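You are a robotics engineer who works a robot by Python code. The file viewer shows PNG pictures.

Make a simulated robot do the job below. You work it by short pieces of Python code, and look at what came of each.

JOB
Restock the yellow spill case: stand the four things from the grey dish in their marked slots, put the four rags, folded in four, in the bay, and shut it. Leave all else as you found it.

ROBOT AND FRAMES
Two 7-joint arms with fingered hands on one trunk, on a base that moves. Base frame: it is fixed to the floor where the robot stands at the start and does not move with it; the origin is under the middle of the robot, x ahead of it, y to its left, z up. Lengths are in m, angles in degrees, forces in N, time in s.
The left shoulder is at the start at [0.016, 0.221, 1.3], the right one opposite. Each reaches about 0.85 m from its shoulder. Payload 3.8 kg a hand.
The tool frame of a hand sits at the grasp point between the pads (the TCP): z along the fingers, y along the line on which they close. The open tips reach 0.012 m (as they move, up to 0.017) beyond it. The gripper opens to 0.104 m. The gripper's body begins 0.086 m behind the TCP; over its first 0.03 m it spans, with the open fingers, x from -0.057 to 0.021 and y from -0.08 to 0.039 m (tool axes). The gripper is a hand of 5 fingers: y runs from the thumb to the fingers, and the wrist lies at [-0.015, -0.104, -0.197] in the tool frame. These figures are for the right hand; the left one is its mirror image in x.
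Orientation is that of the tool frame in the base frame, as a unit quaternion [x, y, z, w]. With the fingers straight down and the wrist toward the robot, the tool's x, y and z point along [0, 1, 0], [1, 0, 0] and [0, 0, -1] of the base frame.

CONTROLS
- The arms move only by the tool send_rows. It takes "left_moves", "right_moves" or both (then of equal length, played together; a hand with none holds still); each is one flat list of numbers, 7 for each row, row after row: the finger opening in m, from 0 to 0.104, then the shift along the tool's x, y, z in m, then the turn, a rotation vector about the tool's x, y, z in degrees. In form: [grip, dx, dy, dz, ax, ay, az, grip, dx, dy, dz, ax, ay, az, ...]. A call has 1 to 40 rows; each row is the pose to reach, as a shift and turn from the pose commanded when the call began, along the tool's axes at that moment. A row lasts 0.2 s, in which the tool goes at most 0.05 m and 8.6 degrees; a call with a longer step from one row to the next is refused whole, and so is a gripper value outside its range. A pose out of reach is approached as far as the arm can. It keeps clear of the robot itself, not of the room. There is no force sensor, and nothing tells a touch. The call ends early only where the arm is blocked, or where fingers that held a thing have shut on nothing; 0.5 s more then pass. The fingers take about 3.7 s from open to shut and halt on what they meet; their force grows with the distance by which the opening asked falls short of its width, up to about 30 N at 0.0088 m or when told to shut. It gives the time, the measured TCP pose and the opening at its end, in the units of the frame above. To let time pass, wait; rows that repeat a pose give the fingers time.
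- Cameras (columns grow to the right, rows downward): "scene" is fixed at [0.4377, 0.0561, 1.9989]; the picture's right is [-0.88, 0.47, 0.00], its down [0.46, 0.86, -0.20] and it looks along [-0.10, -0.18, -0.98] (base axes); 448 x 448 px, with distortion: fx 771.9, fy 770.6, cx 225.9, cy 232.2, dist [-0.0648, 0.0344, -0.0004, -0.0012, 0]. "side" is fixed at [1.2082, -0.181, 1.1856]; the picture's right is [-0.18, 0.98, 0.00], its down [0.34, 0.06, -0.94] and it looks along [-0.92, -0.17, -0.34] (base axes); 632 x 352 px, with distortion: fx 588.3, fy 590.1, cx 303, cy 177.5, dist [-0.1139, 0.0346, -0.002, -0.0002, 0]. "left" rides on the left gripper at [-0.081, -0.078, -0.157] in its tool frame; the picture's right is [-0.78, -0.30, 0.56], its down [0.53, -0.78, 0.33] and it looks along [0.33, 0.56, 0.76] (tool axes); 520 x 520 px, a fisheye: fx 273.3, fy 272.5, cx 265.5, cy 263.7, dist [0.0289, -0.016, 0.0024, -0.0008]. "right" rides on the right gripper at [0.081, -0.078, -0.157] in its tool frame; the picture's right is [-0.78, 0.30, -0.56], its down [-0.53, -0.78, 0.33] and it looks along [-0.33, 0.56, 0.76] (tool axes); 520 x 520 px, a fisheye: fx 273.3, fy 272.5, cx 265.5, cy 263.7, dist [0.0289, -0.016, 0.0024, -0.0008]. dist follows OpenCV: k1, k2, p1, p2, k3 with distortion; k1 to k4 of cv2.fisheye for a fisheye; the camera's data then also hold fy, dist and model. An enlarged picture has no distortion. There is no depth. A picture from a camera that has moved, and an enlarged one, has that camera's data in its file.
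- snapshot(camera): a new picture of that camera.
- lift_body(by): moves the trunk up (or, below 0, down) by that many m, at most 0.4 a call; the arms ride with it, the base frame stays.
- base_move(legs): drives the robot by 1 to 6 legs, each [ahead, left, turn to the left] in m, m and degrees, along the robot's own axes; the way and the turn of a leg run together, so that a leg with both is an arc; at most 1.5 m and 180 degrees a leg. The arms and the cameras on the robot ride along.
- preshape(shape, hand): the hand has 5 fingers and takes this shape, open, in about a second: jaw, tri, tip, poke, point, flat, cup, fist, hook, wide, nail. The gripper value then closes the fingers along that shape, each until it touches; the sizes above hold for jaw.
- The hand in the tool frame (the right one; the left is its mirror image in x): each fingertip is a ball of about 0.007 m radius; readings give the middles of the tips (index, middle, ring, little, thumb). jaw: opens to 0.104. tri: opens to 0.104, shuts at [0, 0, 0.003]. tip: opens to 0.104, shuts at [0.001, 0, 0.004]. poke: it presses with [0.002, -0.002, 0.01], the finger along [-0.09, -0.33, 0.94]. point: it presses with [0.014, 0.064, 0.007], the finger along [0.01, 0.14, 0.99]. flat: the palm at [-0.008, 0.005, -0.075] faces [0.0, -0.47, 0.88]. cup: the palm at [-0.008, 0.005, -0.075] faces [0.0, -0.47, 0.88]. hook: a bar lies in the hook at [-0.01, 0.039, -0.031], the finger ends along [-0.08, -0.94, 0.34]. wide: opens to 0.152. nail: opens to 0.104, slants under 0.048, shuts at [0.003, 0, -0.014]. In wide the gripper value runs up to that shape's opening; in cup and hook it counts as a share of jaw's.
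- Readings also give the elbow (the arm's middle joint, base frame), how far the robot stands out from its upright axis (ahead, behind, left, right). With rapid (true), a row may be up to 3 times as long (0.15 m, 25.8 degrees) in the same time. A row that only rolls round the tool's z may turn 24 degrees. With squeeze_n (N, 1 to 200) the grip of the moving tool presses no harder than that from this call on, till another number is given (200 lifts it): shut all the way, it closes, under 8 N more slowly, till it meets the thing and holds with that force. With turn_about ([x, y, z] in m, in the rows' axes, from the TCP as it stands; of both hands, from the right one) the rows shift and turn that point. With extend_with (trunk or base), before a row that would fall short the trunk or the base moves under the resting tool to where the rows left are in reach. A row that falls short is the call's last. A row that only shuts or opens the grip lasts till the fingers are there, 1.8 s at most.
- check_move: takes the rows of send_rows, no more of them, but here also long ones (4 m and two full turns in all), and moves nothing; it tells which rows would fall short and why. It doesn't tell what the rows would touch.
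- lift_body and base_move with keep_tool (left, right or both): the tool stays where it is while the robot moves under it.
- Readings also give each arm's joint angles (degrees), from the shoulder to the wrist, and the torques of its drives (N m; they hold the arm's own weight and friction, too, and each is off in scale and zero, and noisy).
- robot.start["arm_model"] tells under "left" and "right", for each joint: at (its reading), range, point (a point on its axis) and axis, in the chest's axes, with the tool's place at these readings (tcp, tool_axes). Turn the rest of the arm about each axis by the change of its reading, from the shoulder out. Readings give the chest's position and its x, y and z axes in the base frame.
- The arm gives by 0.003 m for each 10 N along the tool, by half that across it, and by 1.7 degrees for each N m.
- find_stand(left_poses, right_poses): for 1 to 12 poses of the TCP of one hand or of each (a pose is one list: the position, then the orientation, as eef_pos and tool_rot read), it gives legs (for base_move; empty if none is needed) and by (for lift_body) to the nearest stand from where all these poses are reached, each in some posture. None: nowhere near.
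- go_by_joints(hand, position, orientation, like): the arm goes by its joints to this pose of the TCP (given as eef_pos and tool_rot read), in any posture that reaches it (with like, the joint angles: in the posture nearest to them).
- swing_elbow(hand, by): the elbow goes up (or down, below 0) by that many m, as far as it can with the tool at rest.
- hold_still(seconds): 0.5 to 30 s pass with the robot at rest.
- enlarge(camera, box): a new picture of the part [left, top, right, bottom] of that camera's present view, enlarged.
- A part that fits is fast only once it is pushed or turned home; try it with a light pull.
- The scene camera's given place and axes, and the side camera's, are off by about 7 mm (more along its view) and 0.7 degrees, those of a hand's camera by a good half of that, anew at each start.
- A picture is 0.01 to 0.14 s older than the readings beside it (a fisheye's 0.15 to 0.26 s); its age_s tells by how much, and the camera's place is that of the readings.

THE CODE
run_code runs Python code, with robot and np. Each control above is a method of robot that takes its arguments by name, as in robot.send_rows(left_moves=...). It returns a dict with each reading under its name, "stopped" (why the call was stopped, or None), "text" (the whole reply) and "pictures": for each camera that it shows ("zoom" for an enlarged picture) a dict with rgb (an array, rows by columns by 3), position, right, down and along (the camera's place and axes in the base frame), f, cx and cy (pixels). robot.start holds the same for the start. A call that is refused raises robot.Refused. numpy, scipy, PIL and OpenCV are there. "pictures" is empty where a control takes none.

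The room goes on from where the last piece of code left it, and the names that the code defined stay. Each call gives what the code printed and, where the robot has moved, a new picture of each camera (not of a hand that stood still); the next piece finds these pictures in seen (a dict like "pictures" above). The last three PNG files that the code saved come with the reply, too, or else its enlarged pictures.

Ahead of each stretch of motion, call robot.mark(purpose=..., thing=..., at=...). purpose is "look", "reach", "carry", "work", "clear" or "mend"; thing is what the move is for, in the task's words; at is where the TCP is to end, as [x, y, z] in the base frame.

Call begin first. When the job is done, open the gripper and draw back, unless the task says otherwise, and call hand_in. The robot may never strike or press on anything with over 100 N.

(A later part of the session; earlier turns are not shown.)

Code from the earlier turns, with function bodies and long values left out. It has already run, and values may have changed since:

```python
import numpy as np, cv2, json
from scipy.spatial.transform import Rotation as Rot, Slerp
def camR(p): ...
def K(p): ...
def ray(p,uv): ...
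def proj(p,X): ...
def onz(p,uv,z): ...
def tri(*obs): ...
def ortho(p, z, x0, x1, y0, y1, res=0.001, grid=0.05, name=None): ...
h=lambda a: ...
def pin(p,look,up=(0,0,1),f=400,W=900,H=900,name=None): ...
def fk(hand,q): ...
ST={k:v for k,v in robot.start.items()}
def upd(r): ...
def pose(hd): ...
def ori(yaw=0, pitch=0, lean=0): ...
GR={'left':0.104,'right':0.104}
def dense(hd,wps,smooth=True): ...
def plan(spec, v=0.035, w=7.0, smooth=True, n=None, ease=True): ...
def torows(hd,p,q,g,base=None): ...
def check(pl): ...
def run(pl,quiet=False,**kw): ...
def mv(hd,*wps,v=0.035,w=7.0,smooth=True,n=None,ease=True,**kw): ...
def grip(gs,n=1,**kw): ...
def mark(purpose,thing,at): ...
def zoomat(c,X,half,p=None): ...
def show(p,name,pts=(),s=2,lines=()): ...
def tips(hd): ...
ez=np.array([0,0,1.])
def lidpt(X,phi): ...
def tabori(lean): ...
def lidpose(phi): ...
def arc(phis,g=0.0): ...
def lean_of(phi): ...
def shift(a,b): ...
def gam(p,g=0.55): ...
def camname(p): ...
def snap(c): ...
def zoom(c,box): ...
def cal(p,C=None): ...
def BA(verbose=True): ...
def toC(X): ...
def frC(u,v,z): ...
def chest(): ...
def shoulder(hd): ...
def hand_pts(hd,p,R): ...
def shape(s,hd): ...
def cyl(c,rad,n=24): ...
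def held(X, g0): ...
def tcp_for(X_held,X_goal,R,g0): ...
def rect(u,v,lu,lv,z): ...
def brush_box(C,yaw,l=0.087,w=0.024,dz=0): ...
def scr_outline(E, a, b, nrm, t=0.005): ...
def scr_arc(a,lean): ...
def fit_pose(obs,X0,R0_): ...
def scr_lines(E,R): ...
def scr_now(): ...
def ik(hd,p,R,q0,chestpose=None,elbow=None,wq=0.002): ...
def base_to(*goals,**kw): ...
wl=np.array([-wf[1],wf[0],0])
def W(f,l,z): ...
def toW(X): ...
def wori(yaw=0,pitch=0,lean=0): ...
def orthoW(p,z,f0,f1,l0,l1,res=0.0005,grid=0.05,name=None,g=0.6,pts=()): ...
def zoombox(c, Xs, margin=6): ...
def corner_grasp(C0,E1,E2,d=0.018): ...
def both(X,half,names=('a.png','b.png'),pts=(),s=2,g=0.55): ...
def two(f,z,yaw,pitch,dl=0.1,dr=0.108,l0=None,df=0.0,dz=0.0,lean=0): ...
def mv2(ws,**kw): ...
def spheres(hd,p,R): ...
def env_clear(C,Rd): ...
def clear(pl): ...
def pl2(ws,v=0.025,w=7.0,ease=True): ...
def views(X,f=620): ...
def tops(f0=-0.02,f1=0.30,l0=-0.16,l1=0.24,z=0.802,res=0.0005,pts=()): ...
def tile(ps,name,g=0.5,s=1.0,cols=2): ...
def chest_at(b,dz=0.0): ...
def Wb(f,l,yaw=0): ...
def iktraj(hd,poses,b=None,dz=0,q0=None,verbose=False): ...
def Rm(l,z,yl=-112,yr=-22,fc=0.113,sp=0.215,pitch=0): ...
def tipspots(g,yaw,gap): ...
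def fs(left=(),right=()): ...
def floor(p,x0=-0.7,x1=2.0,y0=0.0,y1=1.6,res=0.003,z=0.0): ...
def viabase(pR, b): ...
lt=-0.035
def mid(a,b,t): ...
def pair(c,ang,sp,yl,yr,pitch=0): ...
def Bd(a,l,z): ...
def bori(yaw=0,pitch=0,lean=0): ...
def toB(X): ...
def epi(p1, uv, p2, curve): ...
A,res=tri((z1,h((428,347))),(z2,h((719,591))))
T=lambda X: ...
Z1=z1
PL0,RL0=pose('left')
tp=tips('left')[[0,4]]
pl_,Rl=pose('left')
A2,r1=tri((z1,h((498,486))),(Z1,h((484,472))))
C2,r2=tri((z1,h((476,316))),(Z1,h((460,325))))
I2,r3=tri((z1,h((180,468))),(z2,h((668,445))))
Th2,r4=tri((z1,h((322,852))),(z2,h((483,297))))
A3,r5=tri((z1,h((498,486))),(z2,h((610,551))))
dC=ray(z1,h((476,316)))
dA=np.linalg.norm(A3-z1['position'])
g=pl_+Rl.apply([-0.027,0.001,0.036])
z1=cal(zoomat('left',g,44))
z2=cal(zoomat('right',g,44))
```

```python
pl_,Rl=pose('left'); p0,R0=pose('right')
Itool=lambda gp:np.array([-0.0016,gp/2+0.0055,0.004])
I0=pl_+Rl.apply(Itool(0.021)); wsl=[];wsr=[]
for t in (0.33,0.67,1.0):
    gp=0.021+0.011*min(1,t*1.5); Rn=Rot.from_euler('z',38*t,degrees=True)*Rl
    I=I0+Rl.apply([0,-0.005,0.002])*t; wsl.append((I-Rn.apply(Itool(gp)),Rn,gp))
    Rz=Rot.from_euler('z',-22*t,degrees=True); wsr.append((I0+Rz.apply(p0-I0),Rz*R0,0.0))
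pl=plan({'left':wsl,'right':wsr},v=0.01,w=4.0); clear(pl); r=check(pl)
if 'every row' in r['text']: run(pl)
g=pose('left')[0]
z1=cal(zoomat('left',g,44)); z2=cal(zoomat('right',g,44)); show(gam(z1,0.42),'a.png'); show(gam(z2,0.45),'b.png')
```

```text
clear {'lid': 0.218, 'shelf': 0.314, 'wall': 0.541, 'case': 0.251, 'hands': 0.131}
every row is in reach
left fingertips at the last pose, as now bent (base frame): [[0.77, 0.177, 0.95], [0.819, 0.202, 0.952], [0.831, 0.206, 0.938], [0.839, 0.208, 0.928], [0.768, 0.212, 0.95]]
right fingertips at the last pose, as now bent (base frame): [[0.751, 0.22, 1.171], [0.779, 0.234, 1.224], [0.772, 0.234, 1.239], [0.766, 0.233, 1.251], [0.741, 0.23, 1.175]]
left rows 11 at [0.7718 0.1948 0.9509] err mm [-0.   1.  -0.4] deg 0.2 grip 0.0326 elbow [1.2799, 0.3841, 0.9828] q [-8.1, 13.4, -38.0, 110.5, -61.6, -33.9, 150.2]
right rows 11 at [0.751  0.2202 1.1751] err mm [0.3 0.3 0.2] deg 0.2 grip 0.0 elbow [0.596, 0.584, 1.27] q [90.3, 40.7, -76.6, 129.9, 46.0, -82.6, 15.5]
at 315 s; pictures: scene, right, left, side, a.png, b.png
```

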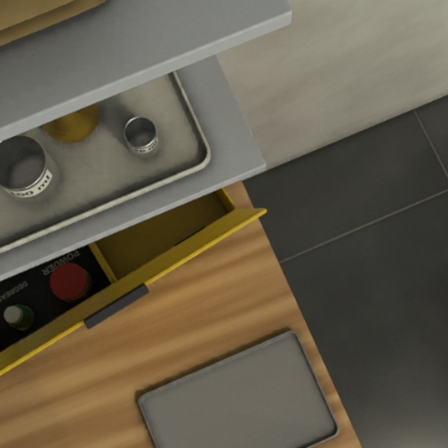

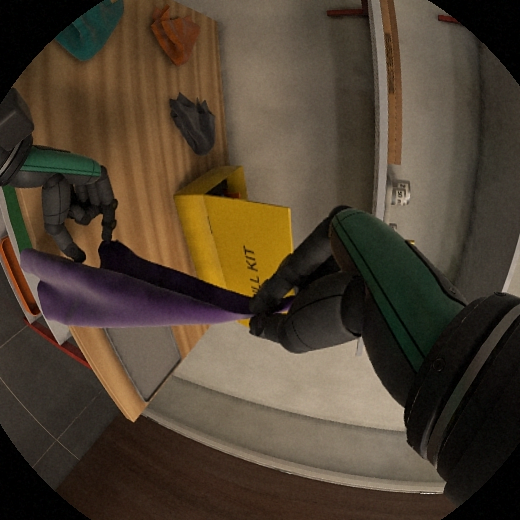

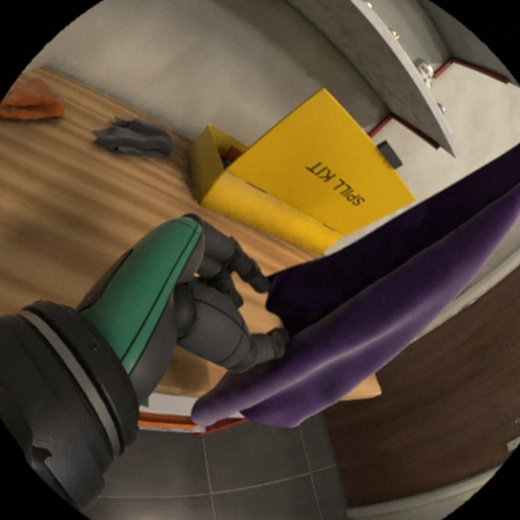

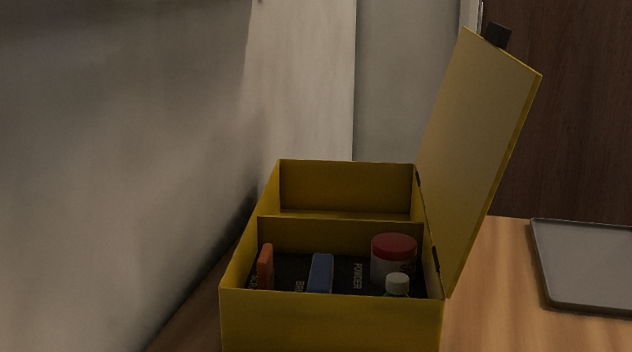

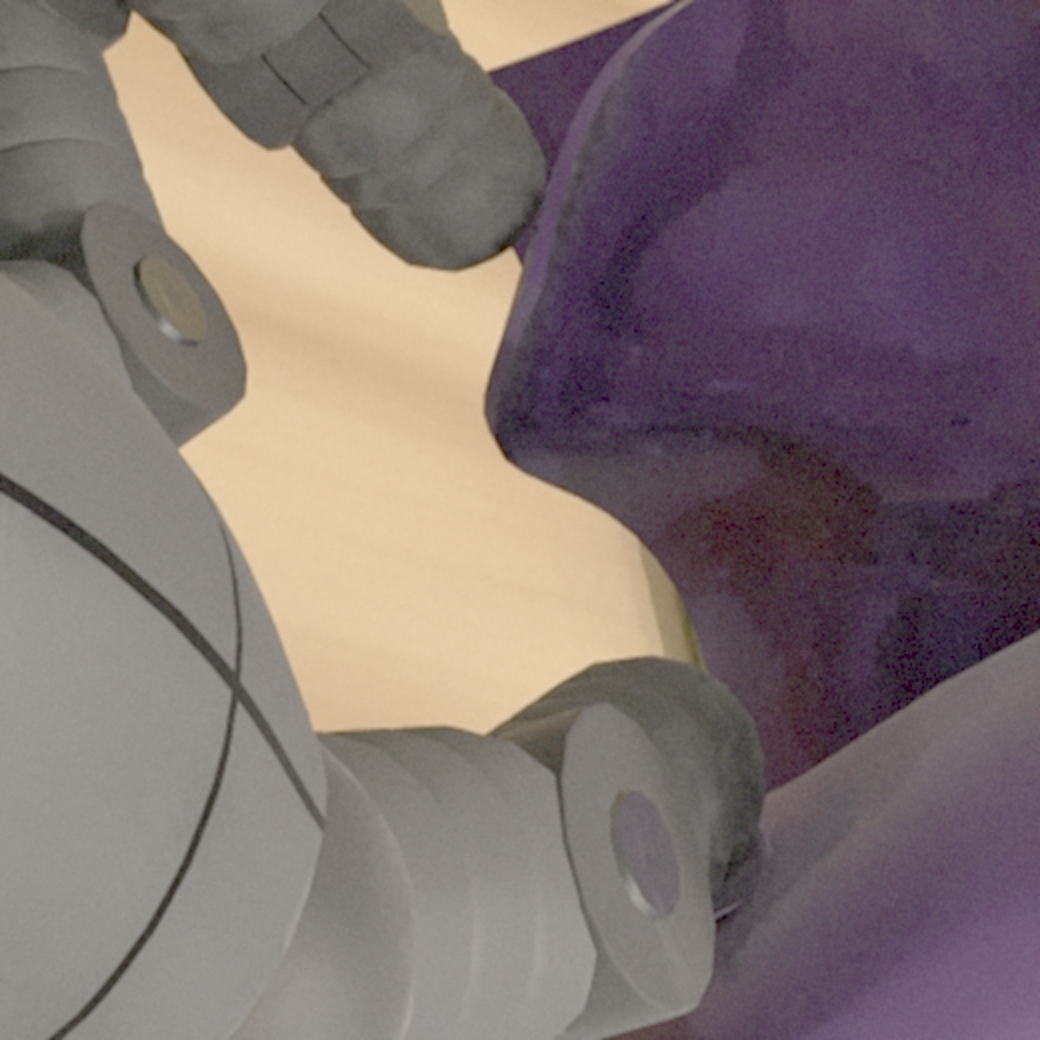

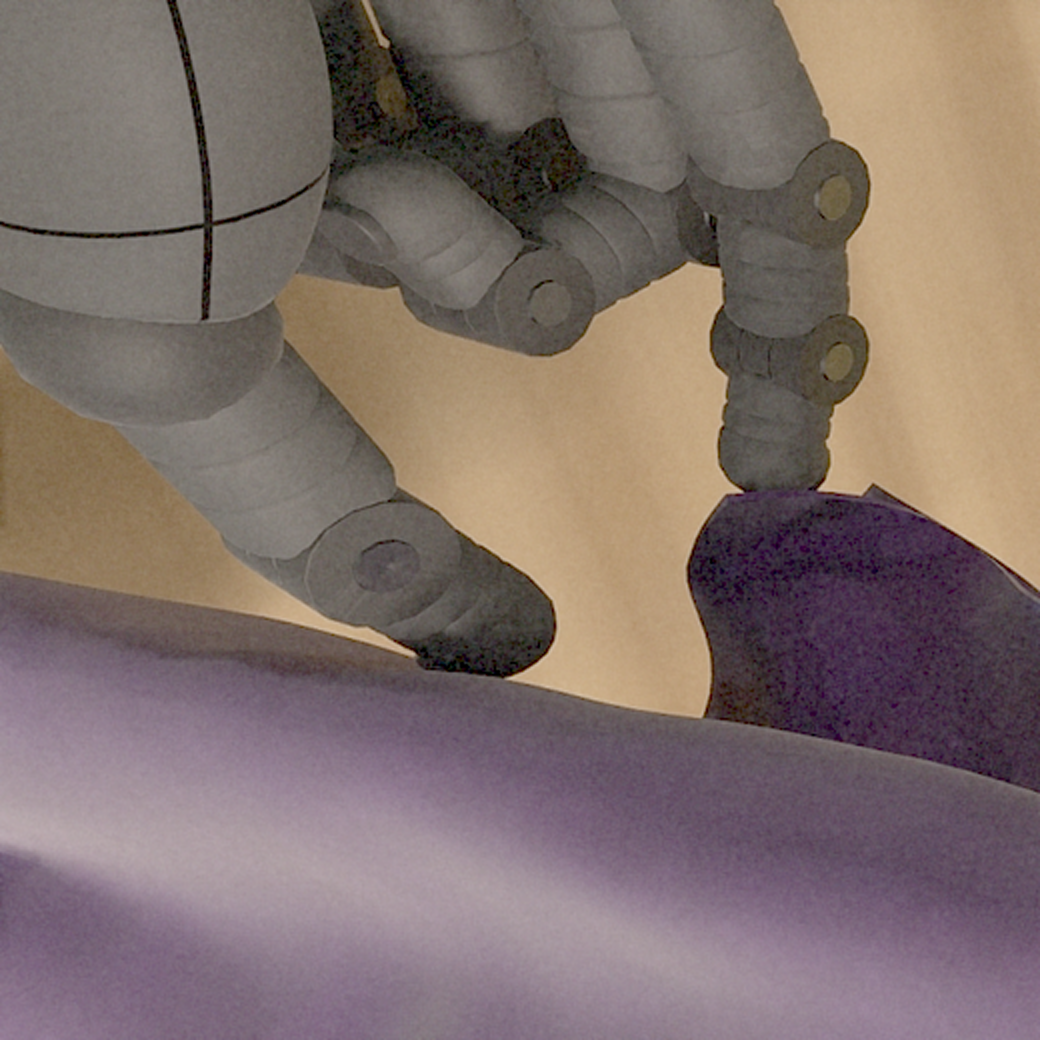

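```python
pl_,Rl=pose('left')
I2,r3=tri((z1,h((450,178))),(z2,h((775,448)))); Th2,r4=tri((z1,h((665,760))),(z2,h((492,622)))); A3,r5=tri((z1,h((518,290))),(z2,h((728,495))))
print('index',T(I2),r3,'thumb',T(Th2),r4,'A',T(A3),r5)
for uv in [(560,160),(610,70),(680,5)]:
    X,r_=epi(z1,uv,z2,[(728,495),(800,490),(880,500),(950,535),(1040,598)]); print('upper',uv,T(X),r_)
for uv in [(487,400),(510,460),(600,505),(680,600)]:
    X,r_=epi(z1,uv,z2,[(728,495),(700,530),(688,575),(700,620),(712,670),(706,718)]); print('lower',uv,T(X),r_)
z3=cal(zoomat('left',g+ez*0.02,70)); show(gam(z3,0.35),'a.png')
```

```text
index [0.0045 0.029  0.0107] [0.0016 0.0016] thumb [ 0.0028 -0.0183  0.0087] [0.0008 0.0008] A [0.003  0.0186 0.012 ] [0.0013 0.0013]
upper (560, 160) [-0.0033  0.0242  0.0119] [0.0001 0.0001]
upper (610, 70) [-0.0081  0.0304  0.0155] [0.0001 0.0001]
upper (680, 5) [-0.0138  0.0336  0.0184] [0.0001 0.0001]
lower (487, 400) [0.0163 0.0193 0.0275] [0.0001 0.0001]
lower (510, 460) [0.0224 0.0203 0.0398] [0.0001 0.0001]
lower (600, 505) [0.0209 0.0174 0.0494] [0.0001 0.0001]
lower (680, 600) [0.0201 0.011  0.0566] [0.0013 0.0013]
at 315 s; pictures: a.png
```

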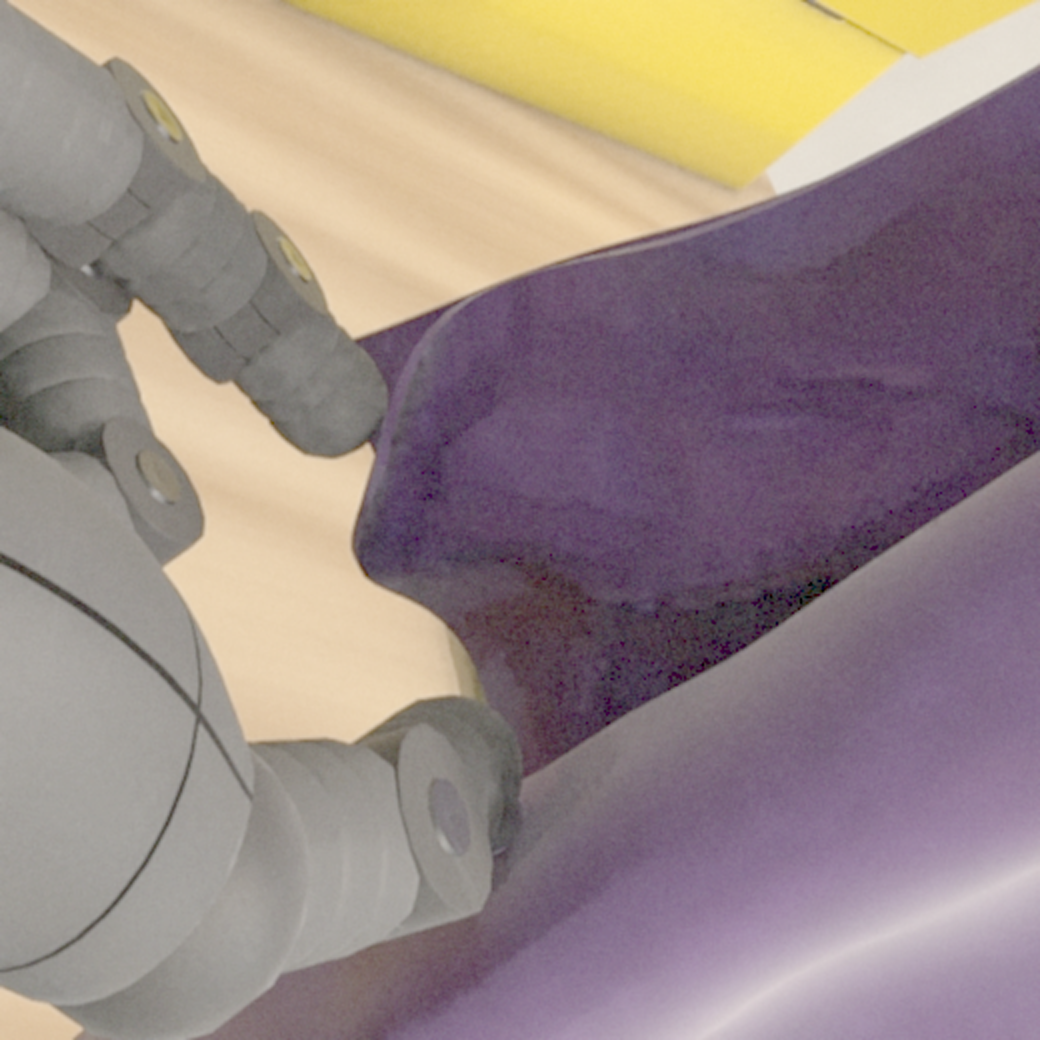

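```python
I0=pl_+Rl.apply(Itool(0.0326)); I1=I0+Rl.apply([0.003,0.001,0.018])
mv('left',(I0+Rl.apply([0.002,0.001,0.009])-Rl.apply(Itool(0.025)),Rl,0.025),(I1-Rl.apply(Itool(0.018)),Rl,0.018),v=0.006)
za=cal(zoomat('left',pose('left')[0],44))
grip({'left':0.0},squeeze_n=6)
g=pose('left')[0]
z1=cal(zoomat('left',g,44)); z2=cal(zoomat('right',g,44)); tile([za,z1,z2],'a.png',g=0.38,cols=3)
```

```text
left rows 5 at [0.756  0.1841 0.9442] err mm [ 0.4 -1.  -0. ] deg 0.2 grip 0.0185 elbow [1.263, 0.3789, 0.98] q [-5.2, 11.3, -37.5, 106.2, -61.7, -32.6, 150.6]
{'left': 0.0146}
at 318 s; pictures: scene, left, side, a.png
```

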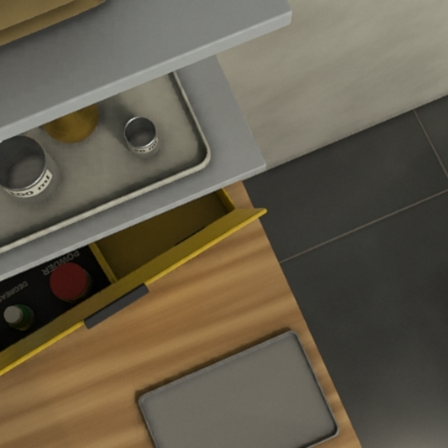

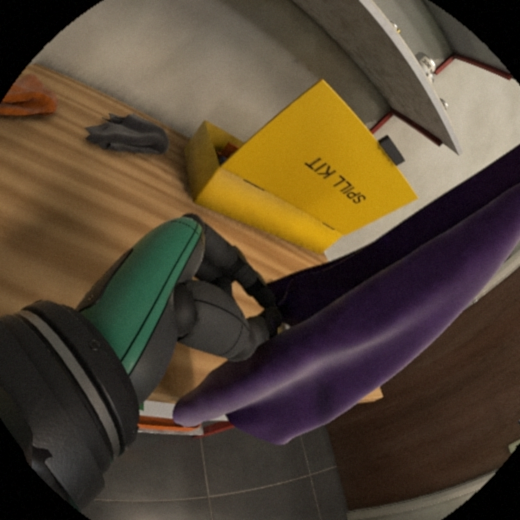

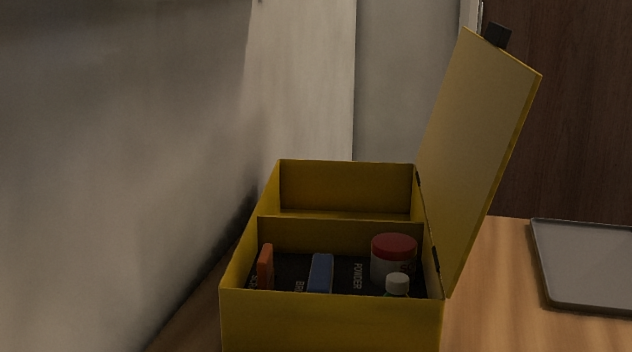

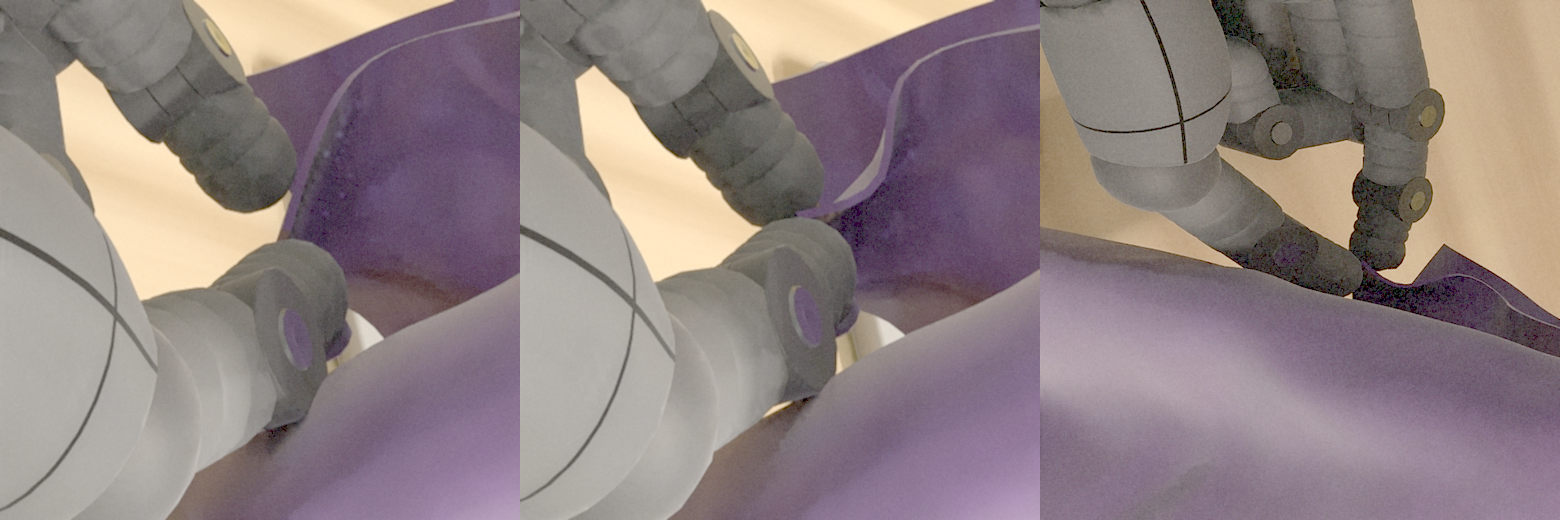

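```python
z1=cal(zoomat('left',g,22)); z2=cal(zoomat('right',g,22)); show(gam(z1,0.35),'a.png'); show(gam(z2,0.33),'b.png')
r=robot.snapshot(camera='left'); print({k:r[k] for k in r if 'grip' in k or 'clock' in k})
```

```text
{}
at 318 s; pictures: a.png, b.png
```

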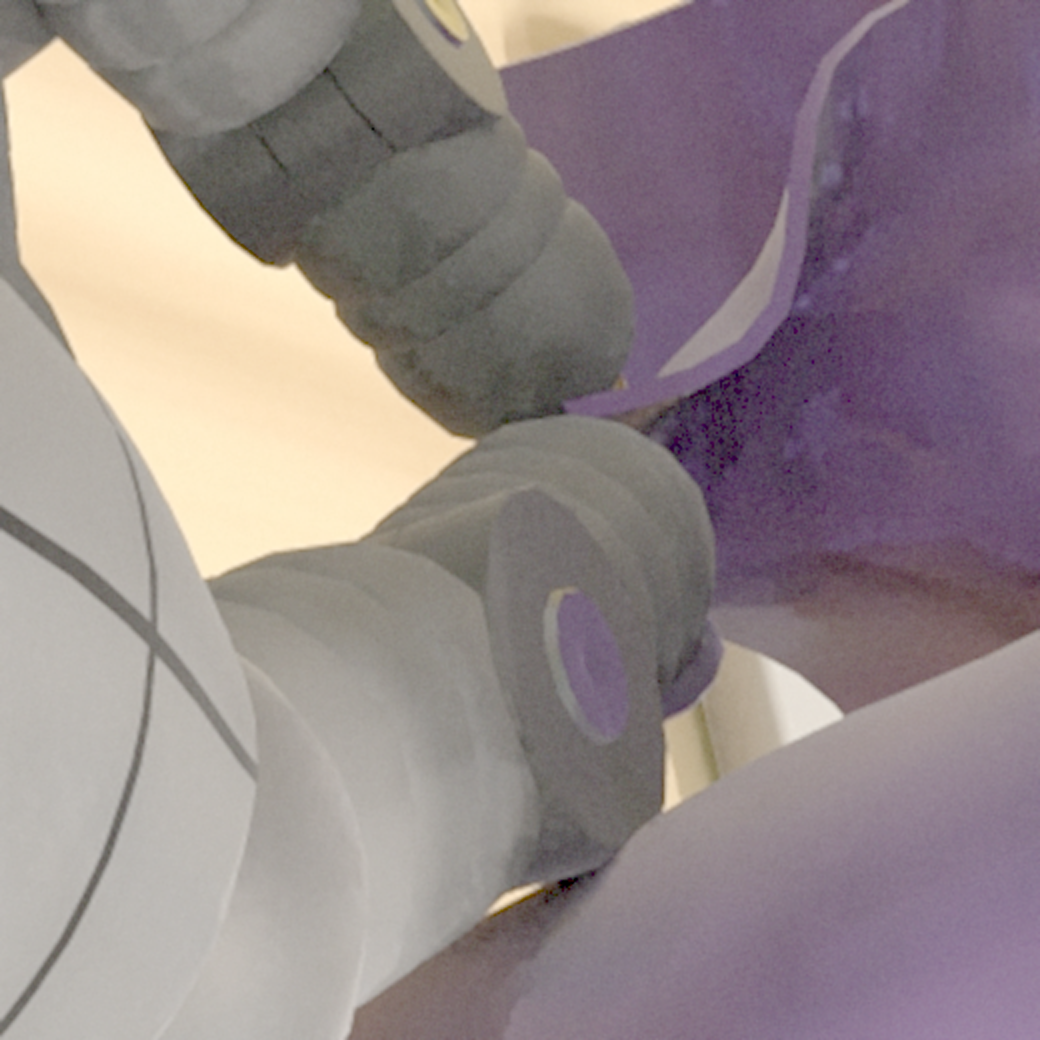

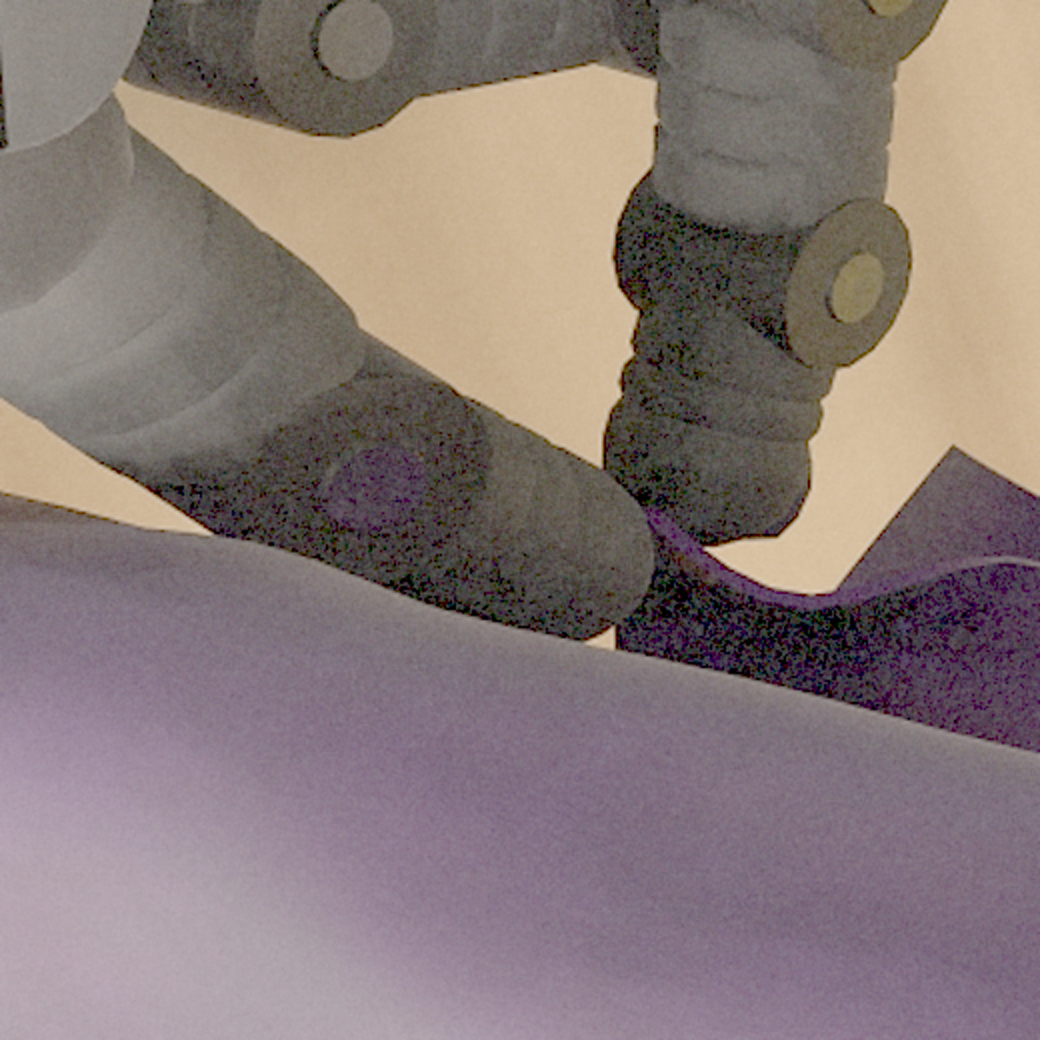

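```python
pl_,Rl=pose('left'); p0,R0=pose('right'); GR['left']=0.0
print(toW(pl_),toW(p0))
RE=(W(0.018,lt,1.082),wori(-7)); LE=(W(0.243,lt,1.09),wori(-92,10))
def swing(t):
    pr,Rr_=mid((p0,R0),RE,t); a=(pl_-p0); b=(LE[0]-RE[0]); 
    d=a/np.linalg.norm(a)*(1-t)+b/np.linalg.norm(b)*t+wl*0.35*t*(1-t); d/=np.linalg.norm(d)
    L=np.linalg.norm(a)*(1-t)+np.linalg.norm(b)*t-0.03*t*(1-t)
    return (pr+d*L,mid((pl_,Rl),LE,t)[1],0.0),(pr,Rr_,0.0)
ws=[swing(t) for t in np.linspace(0.125,1,8)]
pl=pl2(ws,v=0.02); clear(pl); r=check(pl)
pl=pl2(ws[:3],v=0.015)
mark('work','purple rag',LE[0]); run(pl)
ql,qr=views((pose('left')[0]+pose('right')[0])/2-ez*0.06,f=450)
```

```text
[ 0.0279 -0.1194  0.9441] [-0.0075 -0.1271  1.1751]
clear {'lid': 0.075, 'shelf': 0.029, 'wall': 0.332, 'case': 0.183, 'hands': 0.108}
every row is in reach
left fingertips at the last pose, as now bent (base frame): [[0.818, -0.034, 1.088], [0.836, -0.046, 1.146], [0.838, -0.064, 1.152], [0.839, -0.076, 1.158], [0.832, -0.038, 1.087]]
right fingertips at the last pose, as now bent (base frame): [[0.843, 0.186, 1.079], [0.832, 0.193, 1.139], [0.817, 0.198, 1.146], [0.805, 0.201, 1.151], [0.838, 0.201, 1.078]]
left rows 10 at [0.8048 0.0703 0.9642] err mm [ 0.5  0.1 -1. ] deg 0.2 grip 0.0142 elbow [1.3289, 0.1769, 1.103] q [29.0, 52.6, -55.0, 103.8, -20.7, -11.3, 125.7]
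right rows 10 at [0.7843 0.2073 1.14  ] err mm [-0.4 -0.6 -0.2] deg 0.1 grip 0.0 elbow [0.6079, 0.5518, 1.2471] q [85.2, 33.9, -75.0, 124.5, 47.5, -86.1, 31.5]
at 321 s; pictures: scene, right, left, side, a.png, b.png
```

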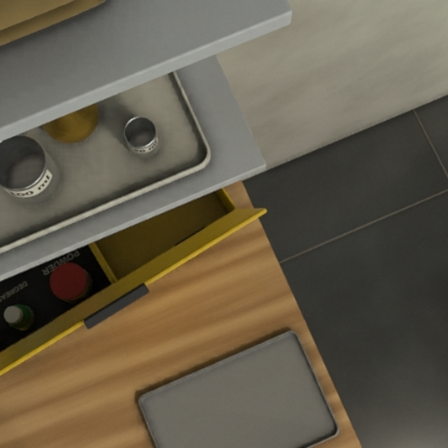

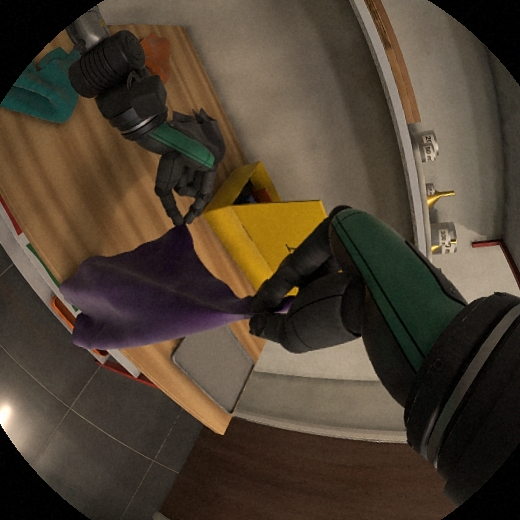

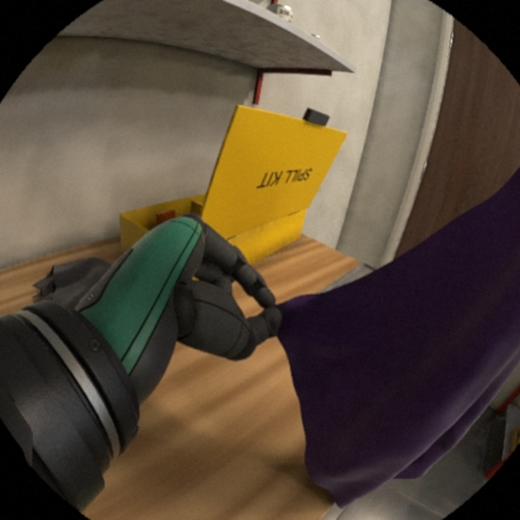

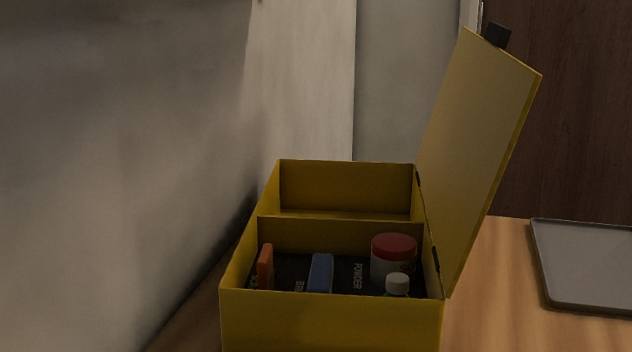

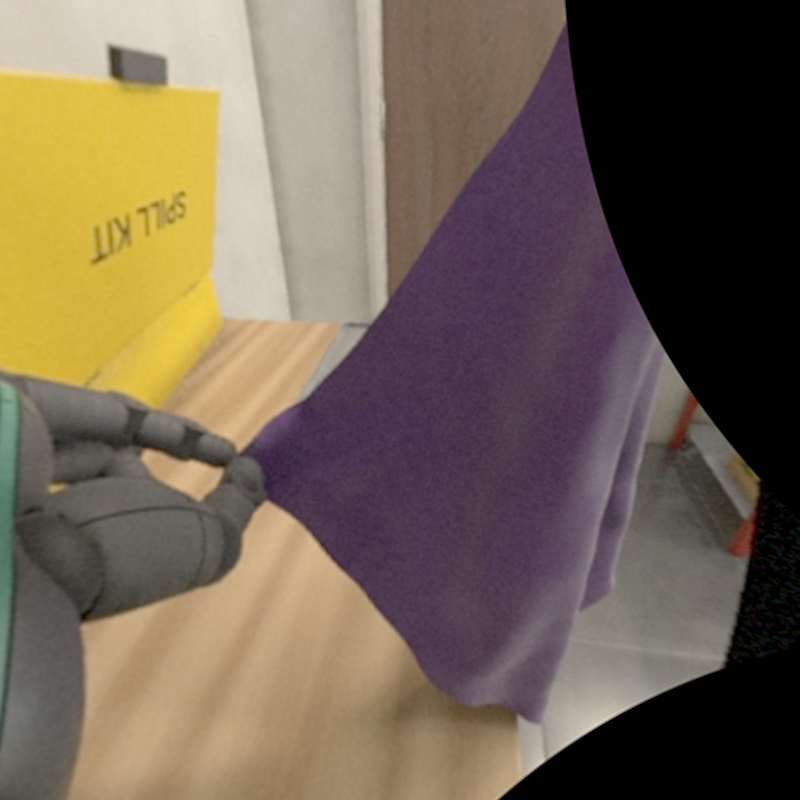

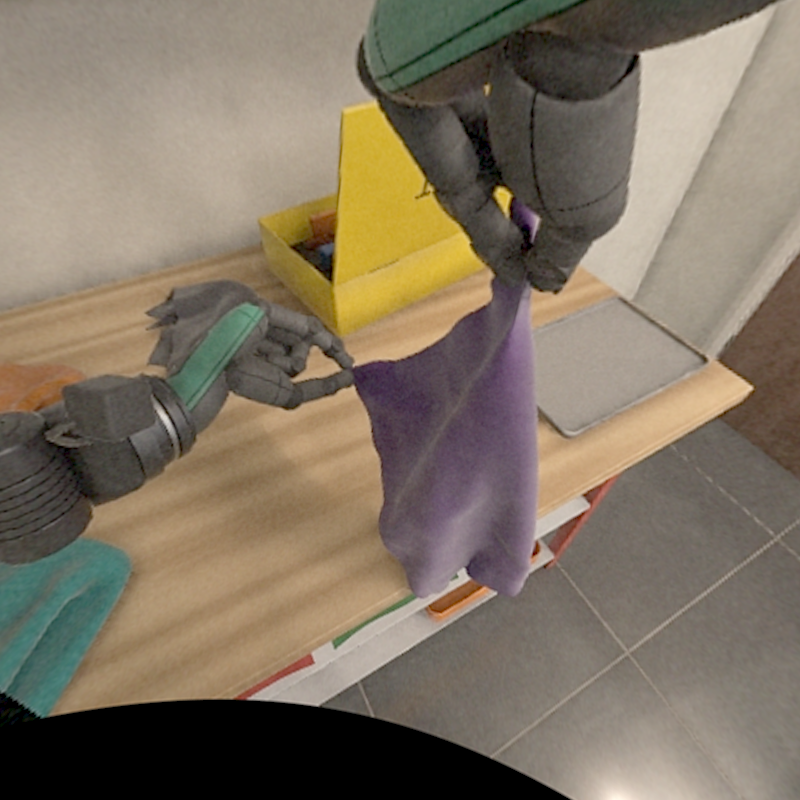

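```python
up=lambda w,dz:tuple((p+ez*dz,R,g_) for p,R,g_ in w)
ws2=[up(w,dz) for w,dz in zip(ws[3:],(0.02,0.03,0.025,0.012,0.0))]
pl=pl2(ws2,v=0.02); clear(pl); run(pl)
ql,qr=views(W(0.113,lt,0.95),f=450)
```

```text
clear {'lid': 0.075, 'shelf': 0.029, 'wall': 0.332, 'case': 0.191, 'hands': 0.107}
STOPPED: stopped in row 13 (left hand): the held thing left the tool; the commanded pose is now the measured one
left rows 13 at [ 0.8245 -0.0364  1.0901] err mm [0.  0.1 0.1] deg 0.3 grip 0.0 elbow [1.2271, 0.109, 1.3449] q [115.0, 42.2, -128.1, 74.4, -27.2, 40.0, 122.5]
right rows 13 at [0.8414 0.1879 1.0821] err mm [0.5 0.  0.1] deg 0.3 grip 0.0 elbow [0.6291, 0.5278, 1.2] q [75.2, 27.1, -72.9, 117.2, 48.9, -84.7, 57.0]
at 326 s; pictures: scene, right, left, side, a.png, b.png
```

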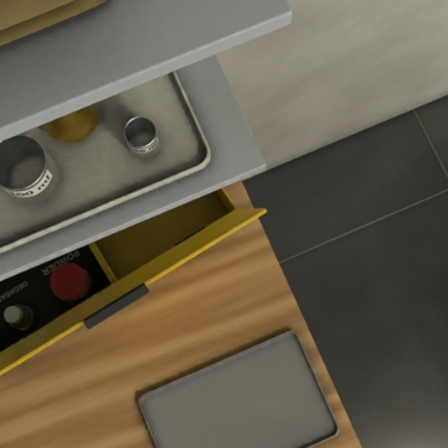

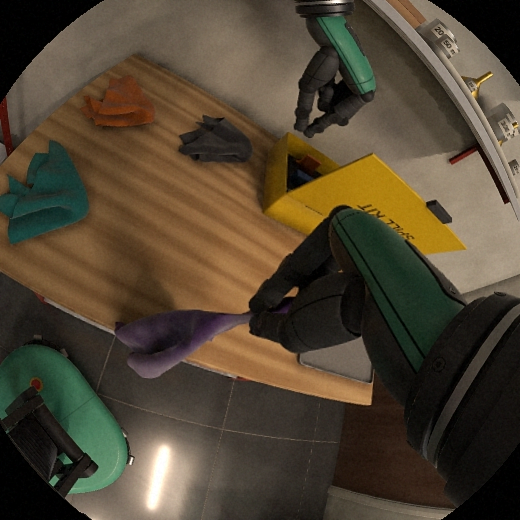

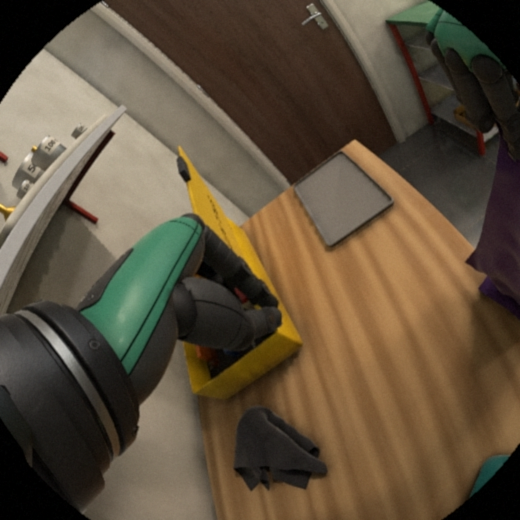

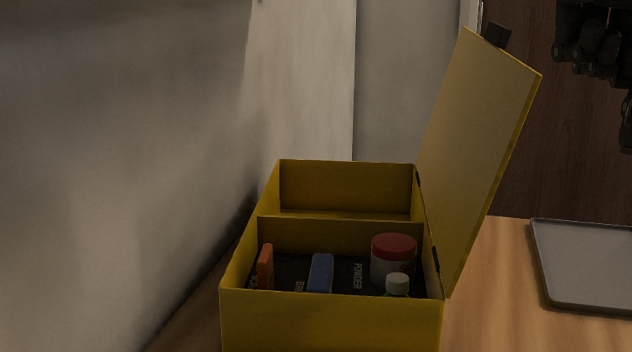

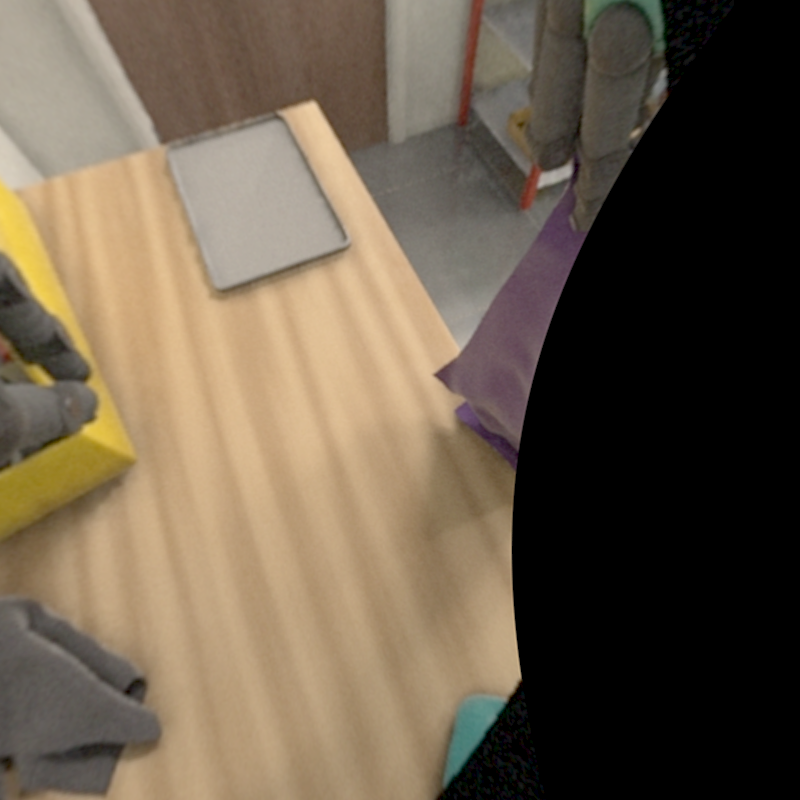

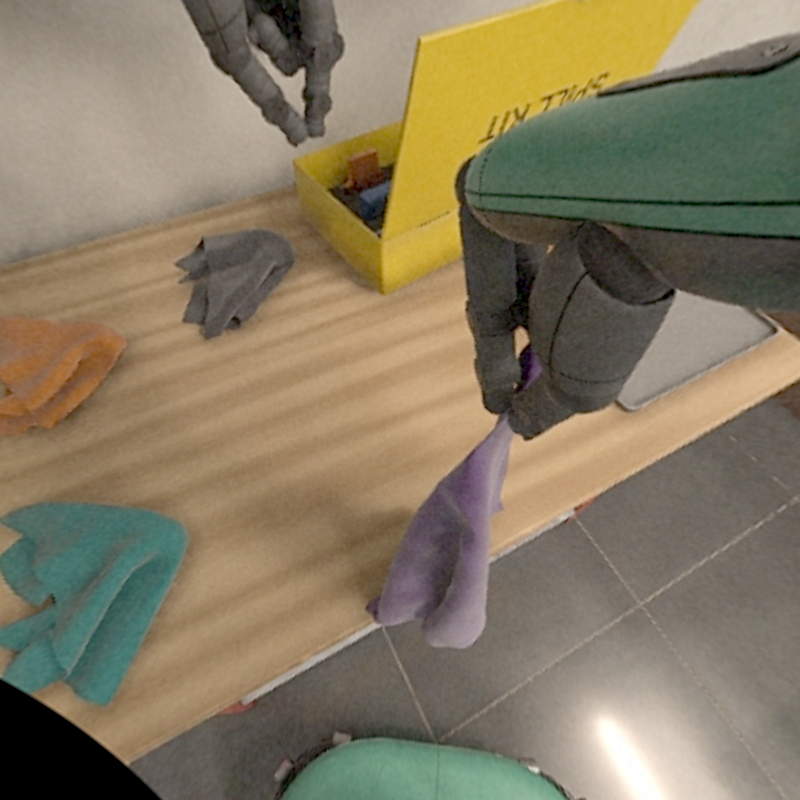

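```python
X,res=tri((ql,(435,375)),(qr,(502,510))); print(toW(X),res)
z1=cal(zoomat('left',X,50)); z2=cal(zoomat('right',X,50)); show(gam(z1,0.42),'a.png',pts=[X]); show(gam(z2,0.42),'b.png',pts=[X])
print(toW(z1['position']),toW(z2['position']))
```

```text
[ 0.0363 -0.1105  0.7913] [0.0025 0.0025]
[0.165  0.0766 1.2359] [-0.0552  0.0541  1.2395]
at 330 s; pictures: a.png, b.png
```

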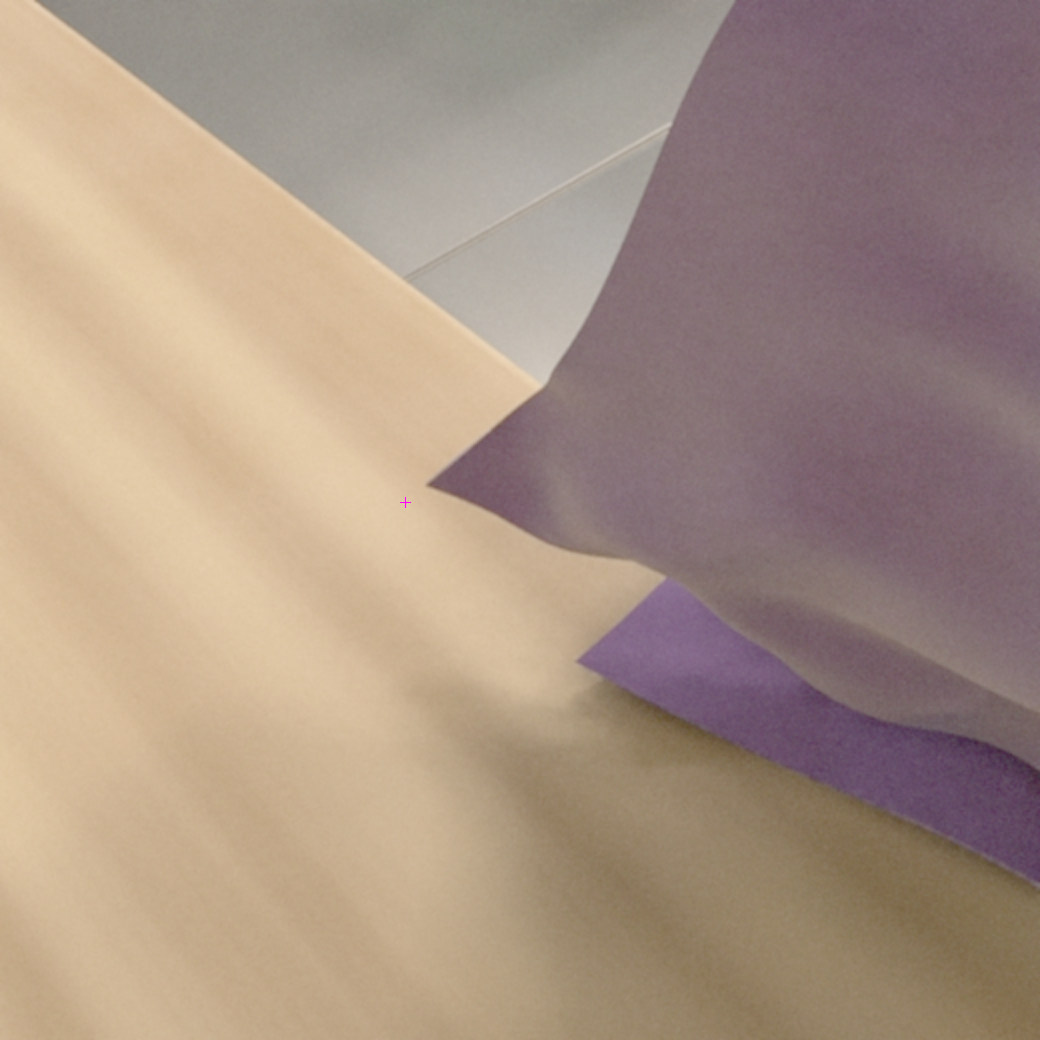

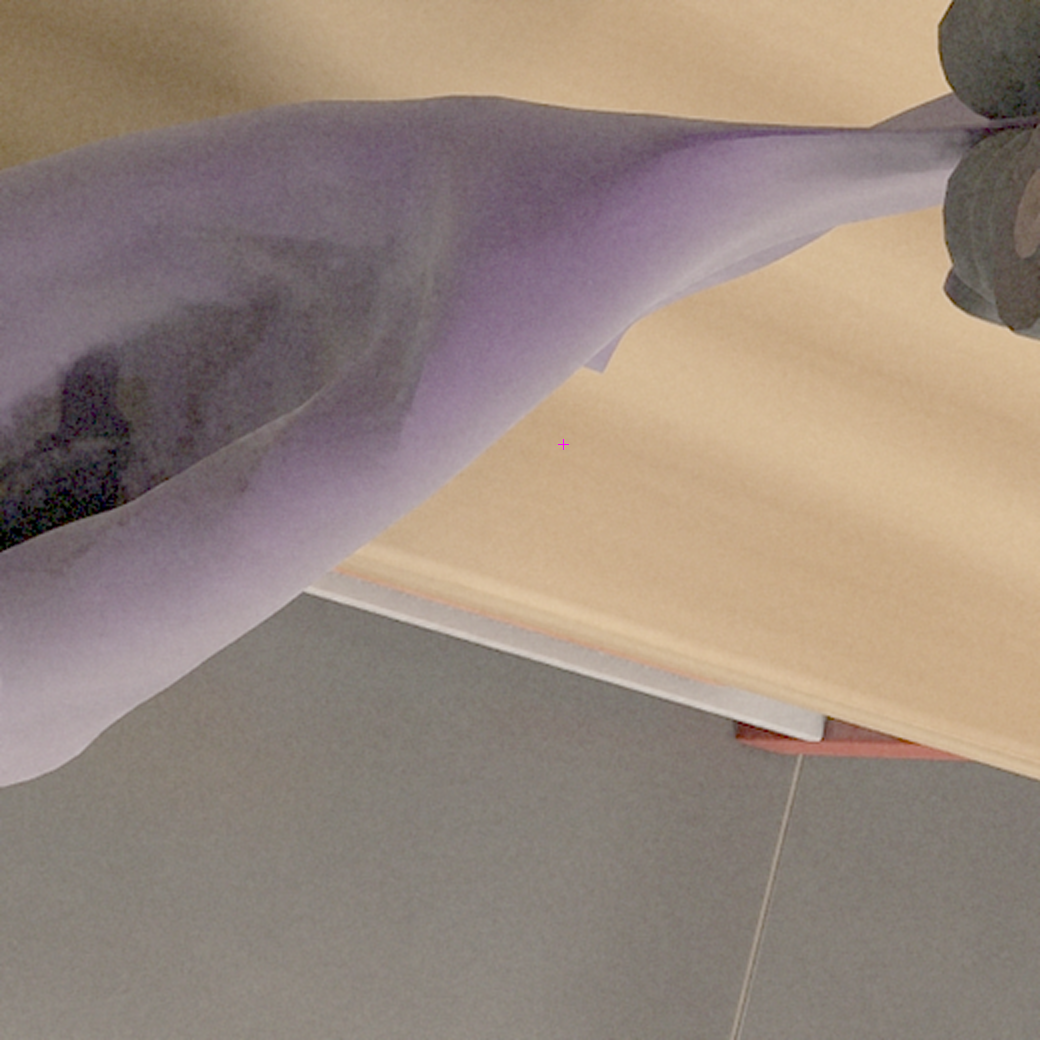

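```python
A,res=tri((z1,h((427,485))),(z2,h((603,372)))); p0,R0=pose('right'); print(toW(A),res,np.linalg.norm(A-p0),toW(p0))
Bc=onz(z1,h((577,661)),0.806); print('B',toW(Bc),np.linalg.norm(Bc-p0), toW(onz(z1,h((1040,888)),0.803)))
for uv in [(545,385),(610,270),(670,125),(735,0)]:
    d=ray(z1,h(uv)); print(uv,[toW(z1['position']+d*t).round(3).tolist() for t in (0.36,0.39,0.42)])
for uv in [(560,547),(640,562),(760,650),(880,720)]:
    d=ray(z1,h(uv)); print(uv,[toW(z1['position']+d*t).round(3).tolist() for t in (0.41,0.43,0.45)])
print(np.linalg.norm(A-z1['position']))
Z1=z1
```

```text
[ 0.042  -0.0974  0.8302] [0.002 0.002] 0.26072462484391457 [ 0.0179 -0.0345  1.0821]
B [ 0.0422 -0.0563  0.806 ] 0.2780161041925569 [0.0191 0.0115 0.803 ]
(545, 385) [[0.047, -0.061, 0.925], [0.038, -0.072, 0.899], [0.028, -0.084, 0.873]]
(610, 270) [[0.031, -0.068, 0.935], [0.02, -0.08, 0.91], [0.009, -0.092, 0.884]]
(670, 125) [[0.015, -0.078, 0.948], [0.002, -0.091, 0.924], [-0.01, -0.104, 0.9]]
(735, 0) [[0.001, -0.085, 0.959], [-0.013, -0.098, 0.936], [-0.027, -0.112, 0.913]]
(560, 547) [[0.046, -0.057, 0.867], [0.041, -0.064, 0.849], [0.035, -0.07, 0.831]]
(640, 562) [[0.04, -0.048, 0.866], [0.034, -0.055, 0.848], [0.027, -0.061, 0.83]]
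(760, 650) [[0.037, -0.028, 0.861], [0.03, -0.033, 0.842], [0.024, -0.038, 0.824]]
(880, 720) [[0.033, -0.011, 0.858], [0.026, -0.015, 0.839], [0.02, -0.019, 0.821]]
0.458197321313708
at 330 s; pictures: none, as the robot has not moved
```

```python
GR['left']=0.0
HL=(W(0.225,0.20,0.96),wori(-90),0.04)
wr=[(W(0.06,-0.08,1.15),wori(10,5),0.0),(W(0.12,-0.115,1.16),wori(25,10),0.0)]
wl_=[(W(0.23,0.09,1.04),wori(-91,5),0.02),HL]
pl=plan({'left':wl_,'right':wr},v=0.03); clear(pl); r=check(pl)
o,e,m=iktraj('left',[w[:2] for w in wl_],verbose=True)
o,e,m=iktraj('left',[HL[:2]],q0=[45,30,-35,75,76,-70,-41],verbose=True)
```

```text
clear {'lid': 0.083, 'shelf': 0.031, 'wall': 0.334, 'case': 0.235, 'hands': 0.128}
every row is in reach
left fingertips at the last pose, as now bent (base frame): [[1.059, -0.032, 0.956], [1.064, -0.045, 1.013], [1.065, -0.062, 1.021], [1.066, -0.073, 1.027], [1.07, -0.038, 0.958]]
right fingertips at the last pose, as now bent (base frame): [[0.757, 0.092, 1.157], [0.741, 0.101, 1.216], [0.725, 0.099, 1.222], [0.713, 0.096, 1.227], [0.745, 0.101, 1.154]]
left [ 122.5   60.4 -137.9   90.4  -37.1   40.   121.3] err 0.0 elbow [0.0465 0.4494 1.333 ] wrist [0.2474 0.2115 1.227 ]
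left [ 121.8   73.7 -144.7   93.2  -44.9   41.1  114.1] err 0.0 elbow [0.0203 0.5057 1.298 ] wrist [0.2396 0.3042 1.157 ]
left [ 15.5  59.3  -8.7  93.2  88.5 -73.1 -51. ] err 0.0 elbow [-0.0225  0.5015  1.129 ] wrist [0.2396 0.3042 1.157 ]
at 333 s; pictures: scene, side
```

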